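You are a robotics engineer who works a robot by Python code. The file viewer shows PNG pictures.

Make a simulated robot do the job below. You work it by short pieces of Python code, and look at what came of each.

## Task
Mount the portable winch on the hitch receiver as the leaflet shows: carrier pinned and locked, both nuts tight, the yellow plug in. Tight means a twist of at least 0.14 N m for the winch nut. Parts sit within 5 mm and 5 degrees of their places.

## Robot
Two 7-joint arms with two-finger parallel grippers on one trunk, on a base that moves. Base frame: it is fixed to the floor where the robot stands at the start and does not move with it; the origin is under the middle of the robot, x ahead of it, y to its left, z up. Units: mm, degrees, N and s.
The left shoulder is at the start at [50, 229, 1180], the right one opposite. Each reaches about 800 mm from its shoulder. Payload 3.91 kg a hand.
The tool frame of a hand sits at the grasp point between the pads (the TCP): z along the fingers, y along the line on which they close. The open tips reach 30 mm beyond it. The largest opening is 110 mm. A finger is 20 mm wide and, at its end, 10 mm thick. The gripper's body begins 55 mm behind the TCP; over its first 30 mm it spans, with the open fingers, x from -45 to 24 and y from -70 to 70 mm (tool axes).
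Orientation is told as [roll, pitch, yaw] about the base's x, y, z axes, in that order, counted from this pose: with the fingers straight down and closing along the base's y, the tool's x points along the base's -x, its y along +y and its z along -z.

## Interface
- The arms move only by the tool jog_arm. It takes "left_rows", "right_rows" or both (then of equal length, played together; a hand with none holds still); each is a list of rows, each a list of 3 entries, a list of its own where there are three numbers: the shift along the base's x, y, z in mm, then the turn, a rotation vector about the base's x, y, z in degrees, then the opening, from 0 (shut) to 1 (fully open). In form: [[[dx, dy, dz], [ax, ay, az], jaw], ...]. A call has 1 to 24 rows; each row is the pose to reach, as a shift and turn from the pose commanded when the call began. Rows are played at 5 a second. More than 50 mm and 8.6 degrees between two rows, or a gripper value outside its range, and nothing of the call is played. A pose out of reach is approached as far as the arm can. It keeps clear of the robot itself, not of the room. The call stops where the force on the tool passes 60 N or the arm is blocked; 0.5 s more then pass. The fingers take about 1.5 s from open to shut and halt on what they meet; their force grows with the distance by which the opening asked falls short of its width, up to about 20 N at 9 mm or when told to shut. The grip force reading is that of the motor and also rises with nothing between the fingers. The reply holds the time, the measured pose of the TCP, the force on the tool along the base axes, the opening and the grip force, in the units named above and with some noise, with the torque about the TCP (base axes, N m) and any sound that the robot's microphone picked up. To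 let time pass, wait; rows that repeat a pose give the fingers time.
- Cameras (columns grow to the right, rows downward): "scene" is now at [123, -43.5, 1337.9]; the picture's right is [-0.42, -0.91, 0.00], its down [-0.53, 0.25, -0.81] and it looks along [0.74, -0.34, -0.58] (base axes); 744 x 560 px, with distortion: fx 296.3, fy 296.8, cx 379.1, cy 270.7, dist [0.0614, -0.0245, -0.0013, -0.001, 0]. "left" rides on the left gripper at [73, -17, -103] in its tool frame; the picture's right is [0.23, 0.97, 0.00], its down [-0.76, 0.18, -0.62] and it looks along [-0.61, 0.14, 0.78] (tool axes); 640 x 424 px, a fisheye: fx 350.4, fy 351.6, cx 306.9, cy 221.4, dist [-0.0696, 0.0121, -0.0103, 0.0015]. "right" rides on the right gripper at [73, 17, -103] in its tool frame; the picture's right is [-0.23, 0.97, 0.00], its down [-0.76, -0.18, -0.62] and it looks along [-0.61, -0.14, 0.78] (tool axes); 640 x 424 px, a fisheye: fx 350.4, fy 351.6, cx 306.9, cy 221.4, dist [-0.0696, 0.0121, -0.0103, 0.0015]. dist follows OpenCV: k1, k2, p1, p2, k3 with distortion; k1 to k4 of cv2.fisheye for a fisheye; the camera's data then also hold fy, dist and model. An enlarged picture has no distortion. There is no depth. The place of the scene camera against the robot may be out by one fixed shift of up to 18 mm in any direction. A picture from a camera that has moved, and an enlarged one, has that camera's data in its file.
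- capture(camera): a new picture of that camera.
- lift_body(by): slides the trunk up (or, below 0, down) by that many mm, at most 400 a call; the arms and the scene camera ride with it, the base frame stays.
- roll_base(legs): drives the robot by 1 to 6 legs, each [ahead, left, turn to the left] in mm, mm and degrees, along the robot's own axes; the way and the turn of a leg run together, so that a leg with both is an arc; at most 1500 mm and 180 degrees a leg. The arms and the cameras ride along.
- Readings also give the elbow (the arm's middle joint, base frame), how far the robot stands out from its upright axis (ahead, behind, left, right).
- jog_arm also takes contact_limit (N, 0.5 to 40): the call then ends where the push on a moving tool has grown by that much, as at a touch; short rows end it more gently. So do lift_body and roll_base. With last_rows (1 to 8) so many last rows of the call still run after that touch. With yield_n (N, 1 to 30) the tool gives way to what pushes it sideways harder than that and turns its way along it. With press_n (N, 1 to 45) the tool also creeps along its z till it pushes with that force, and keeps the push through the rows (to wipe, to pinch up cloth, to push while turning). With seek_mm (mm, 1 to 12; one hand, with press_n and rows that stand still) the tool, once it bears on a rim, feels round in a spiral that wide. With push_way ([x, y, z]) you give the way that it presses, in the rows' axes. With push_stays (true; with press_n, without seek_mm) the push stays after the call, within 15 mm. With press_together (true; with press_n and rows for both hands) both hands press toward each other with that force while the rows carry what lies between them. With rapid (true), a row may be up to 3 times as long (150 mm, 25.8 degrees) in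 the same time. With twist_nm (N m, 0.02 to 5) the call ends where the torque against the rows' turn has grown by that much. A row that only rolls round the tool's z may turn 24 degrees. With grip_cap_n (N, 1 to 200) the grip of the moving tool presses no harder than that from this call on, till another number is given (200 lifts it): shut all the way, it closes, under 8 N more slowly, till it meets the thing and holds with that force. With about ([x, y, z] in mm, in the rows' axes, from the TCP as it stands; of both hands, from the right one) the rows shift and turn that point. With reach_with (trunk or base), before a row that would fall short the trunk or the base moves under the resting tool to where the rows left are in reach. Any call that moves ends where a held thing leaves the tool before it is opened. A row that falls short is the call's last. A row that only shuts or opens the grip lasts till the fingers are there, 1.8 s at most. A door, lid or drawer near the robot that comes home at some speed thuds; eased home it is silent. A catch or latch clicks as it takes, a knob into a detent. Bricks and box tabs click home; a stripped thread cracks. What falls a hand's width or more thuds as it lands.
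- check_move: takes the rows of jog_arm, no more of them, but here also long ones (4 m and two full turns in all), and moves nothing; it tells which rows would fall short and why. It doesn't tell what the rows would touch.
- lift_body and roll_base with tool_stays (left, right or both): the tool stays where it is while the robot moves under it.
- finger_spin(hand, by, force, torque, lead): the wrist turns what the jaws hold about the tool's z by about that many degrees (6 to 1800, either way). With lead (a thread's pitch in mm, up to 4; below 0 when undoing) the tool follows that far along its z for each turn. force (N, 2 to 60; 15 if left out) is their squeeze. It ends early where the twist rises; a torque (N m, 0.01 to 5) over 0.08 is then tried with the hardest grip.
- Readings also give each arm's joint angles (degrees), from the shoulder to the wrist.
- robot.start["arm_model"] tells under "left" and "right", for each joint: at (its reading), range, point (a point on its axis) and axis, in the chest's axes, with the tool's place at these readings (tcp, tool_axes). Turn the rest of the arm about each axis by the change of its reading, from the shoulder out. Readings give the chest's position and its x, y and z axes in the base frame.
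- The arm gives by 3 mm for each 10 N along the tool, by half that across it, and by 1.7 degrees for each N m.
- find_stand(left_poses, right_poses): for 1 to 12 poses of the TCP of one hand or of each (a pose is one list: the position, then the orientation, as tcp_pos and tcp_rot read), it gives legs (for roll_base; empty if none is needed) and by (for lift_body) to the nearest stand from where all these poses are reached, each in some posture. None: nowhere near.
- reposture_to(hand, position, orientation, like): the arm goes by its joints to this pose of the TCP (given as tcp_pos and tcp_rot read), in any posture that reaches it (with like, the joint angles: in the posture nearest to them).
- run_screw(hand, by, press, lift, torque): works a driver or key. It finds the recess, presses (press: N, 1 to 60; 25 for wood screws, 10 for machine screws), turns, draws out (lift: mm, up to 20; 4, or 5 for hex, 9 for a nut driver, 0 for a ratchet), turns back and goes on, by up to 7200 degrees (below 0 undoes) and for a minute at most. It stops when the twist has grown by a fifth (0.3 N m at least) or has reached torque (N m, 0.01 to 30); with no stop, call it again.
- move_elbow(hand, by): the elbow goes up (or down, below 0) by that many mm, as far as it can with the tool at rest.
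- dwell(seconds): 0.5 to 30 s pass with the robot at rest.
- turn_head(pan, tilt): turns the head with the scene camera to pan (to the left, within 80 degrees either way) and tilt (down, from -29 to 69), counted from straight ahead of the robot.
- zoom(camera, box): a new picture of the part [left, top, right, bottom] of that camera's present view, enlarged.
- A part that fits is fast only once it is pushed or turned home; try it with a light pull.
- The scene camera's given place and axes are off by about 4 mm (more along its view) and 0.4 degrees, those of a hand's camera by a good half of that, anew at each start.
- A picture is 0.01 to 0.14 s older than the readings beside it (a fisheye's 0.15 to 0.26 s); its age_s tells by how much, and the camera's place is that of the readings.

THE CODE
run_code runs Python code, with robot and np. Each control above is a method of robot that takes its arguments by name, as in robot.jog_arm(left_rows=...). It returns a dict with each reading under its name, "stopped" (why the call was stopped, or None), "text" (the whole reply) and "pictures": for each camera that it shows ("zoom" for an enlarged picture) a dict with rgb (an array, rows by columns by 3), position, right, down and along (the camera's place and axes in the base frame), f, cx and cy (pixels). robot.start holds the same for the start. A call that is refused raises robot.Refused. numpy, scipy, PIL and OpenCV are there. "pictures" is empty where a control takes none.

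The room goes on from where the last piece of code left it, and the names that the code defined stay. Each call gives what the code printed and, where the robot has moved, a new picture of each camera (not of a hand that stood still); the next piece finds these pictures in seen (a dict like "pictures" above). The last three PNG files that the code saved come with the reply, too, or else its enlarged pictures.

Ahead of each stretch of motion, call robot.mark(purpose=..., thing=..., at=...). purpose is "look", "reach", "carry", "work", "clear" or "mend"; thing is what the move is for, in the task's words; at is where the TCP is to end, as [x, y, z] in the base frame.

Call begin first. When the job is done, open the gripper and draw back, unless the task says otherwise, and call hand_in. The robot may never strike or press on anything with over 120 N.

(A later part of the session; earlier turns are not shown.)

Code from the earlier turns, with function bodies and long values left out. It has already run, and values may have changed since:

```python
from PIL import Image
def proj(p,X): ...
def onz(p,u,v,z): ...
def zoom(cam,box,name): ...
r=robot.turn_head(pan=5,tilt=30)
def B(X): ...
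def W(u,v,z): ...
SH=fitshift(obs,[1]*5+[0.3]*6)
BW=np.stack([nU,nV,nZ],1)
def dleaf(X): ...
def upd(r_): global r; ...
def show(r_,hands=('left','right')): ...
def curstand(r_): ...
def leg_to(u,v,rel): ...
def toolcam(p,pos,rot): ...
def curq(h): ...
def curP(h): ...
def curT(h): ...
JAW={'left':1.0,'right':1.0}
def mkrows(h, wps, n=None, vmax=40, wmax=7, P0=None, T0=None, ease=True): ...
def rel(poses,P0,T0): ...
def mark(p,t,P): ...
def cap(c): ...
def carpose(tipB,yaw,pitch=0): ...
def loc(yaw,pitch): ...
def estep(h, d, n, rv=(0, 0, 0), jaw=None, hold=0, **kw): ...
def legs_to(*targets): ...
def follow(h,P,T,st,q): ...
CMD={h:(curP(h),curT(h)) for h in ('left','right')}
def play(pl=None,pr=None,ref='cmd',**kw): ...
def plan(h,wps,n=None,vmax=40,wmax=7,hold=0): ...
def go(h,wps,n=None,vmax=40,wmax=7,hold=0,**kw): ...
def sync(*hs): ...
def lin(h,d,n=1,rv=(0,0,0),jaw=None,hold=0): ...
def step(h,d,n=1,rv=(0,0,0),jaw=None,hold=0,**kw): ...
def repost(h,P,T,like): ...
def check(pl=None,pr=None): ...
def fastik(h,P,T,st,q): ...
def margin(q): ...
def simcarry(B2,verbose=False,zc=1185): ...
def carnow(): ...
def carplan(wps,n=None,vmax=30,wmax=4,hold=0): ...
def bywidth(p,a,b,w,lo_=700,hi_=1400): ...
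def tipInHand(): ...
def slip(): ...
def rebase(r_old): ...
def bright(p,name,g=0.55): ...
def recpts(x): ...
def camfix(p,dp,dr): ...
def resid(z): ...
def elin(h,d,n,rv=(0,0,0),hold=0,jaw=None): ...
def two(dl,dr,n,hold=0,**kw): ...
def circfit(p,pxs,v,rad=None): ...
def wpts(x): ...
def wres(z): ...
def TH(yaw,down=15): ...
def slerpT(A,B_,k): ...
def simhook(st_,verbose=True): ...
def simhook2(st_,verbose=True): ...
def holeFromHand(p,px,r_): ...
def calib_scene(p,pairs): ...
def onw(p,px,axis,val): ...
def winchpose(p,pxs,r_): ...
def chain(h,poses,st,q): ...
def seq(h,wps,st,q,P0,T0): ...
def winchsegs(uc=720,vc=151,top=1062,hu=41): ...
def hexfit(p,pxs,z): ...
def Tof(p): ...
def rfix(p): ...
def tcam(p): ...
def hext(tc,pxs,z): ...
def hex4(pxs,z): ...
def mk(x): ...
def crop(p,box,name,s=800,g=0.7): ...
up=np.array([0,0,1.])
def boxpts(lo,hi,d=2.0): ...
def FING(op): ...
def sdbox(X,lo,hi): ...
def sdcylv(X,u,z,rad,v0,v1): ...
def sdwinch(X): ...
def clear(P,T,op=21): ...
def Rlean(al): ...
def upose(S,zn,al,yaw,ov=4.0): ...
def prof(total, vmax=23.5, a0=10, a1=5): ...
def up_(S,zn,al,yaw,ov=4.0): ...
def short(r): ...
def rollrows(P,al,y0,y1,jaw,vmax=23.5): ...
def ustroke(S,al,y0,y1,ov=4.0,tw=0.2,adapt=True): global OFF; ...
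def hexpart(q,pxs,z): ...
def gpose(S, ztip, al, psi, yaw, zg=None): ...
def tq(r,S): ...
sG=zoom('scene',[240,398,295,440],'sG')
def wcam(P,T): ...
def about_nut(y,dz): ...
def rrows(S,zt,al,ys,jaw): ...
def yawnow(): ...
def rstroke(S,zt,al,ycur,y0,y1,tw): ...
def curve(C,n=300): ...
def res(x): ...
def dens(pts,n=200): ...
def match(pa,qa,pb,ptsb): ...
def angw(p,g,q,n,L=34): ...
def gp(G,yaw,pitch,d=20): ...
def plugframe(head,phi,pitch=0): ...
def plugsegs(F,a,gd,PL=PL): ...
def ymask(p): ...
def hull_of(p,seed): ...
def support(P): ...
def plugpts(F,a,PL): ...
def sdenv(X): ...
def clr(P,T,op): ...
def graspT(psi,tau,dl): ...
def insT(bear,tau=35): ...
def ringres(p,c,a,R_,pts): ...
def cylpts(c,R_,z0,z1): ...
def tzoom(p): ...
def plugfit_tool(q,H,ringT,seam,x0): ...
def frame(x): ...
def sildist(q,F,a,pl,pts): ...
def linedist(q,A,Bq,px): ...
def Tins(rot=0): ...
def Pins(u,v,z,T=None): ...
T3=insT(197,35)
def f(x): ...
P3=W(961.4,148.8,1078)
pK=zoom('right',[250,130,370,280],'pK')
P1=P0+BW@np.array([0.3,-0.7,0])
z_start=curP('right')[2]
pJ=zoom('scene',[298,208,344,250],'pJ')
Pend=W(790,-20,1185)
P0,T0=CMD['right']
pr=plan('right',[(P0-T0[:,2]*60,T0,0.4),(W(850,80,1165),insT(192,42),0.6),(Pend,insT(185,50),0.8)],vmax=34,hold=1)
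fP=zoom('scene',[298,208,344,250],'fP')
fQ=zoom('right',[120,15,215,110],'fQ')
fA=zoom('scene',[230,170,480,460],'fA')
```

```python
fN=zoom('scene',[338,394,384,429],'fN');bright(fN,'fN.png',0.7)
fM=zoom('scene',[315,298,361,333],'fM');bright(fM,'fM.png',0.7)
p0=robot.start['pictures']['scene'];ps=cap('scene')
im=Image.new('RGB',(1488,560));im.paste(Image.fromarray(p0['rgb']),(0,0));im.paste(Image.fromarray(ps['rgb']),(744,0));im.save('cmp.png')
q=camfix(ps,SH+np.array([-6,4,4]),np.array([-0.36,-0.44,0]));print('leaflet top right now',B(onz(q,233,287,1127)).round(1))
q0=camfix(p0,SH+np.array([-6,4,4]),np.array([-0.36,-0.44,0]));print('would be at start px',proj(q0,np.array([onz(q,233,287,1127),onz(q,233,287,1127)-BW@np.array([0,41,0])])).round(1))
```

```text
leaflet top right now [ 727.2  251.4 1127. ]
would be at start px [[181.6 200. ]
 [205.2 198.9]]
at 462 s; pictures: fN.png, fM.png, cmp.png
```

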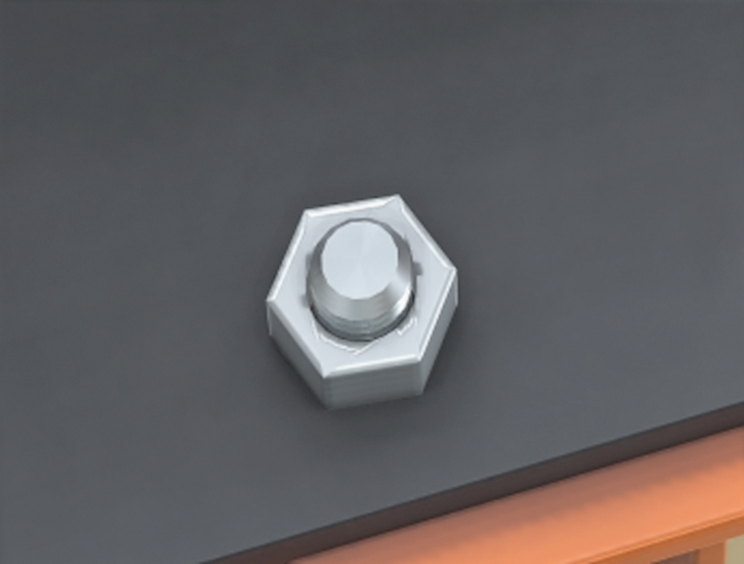

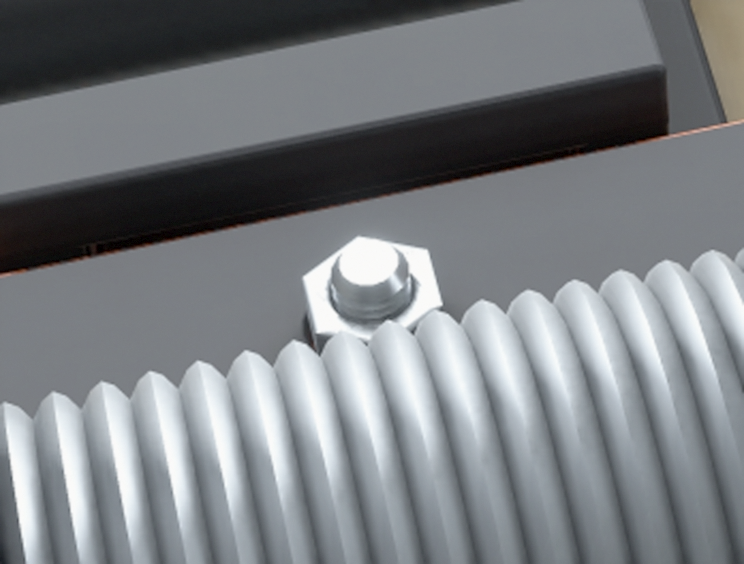

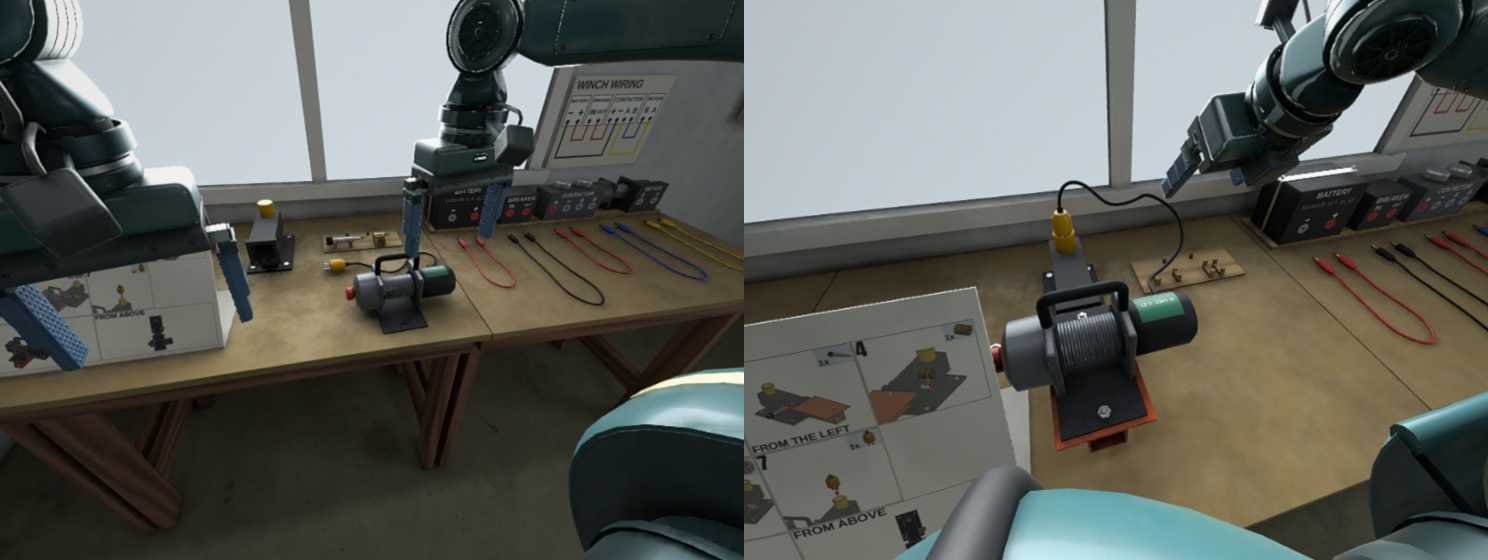

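```python
fx=lambda p:camfix(p,SH+np.array([-6,4,4]),np.array([-0.36,-0.44,0]))
print('front nut now',hexfit(fx(fN),[(304,209),(399,195),(457,270),(420,361),(322,377),(266,301)],972))
print('front nut after tightening',hexfit(fx(sG),[(313,257),(402,244),(441,313),(390,399),(297,413),(261,342)],972))
print('leaflet bottom right at start',B(onz(q0,224,347,861.4)).round(1),' now right edge v',B(onz(q,233,287,1127)).round(1))
```

```text
front nut now (array([643.2, 147.8]), array([7.77, 7.65, 7.67, 7.68, 7.66, 7.62]), np.float64(24.1))
front nut after tightening (array([643.57, 149.4 ]), array([7.79, 7.53, 7.62, 7.78, 7.55, 7.55]), np.float64(24.6))
leaflet bottom right at start [587.4 219.5 861.4]  now right edge v [ 727.2  251.4 1127. ]
at 462 s; pictures: none, as the robot has not moved
```

Request:
hand_in()

```text
Handed in.
```

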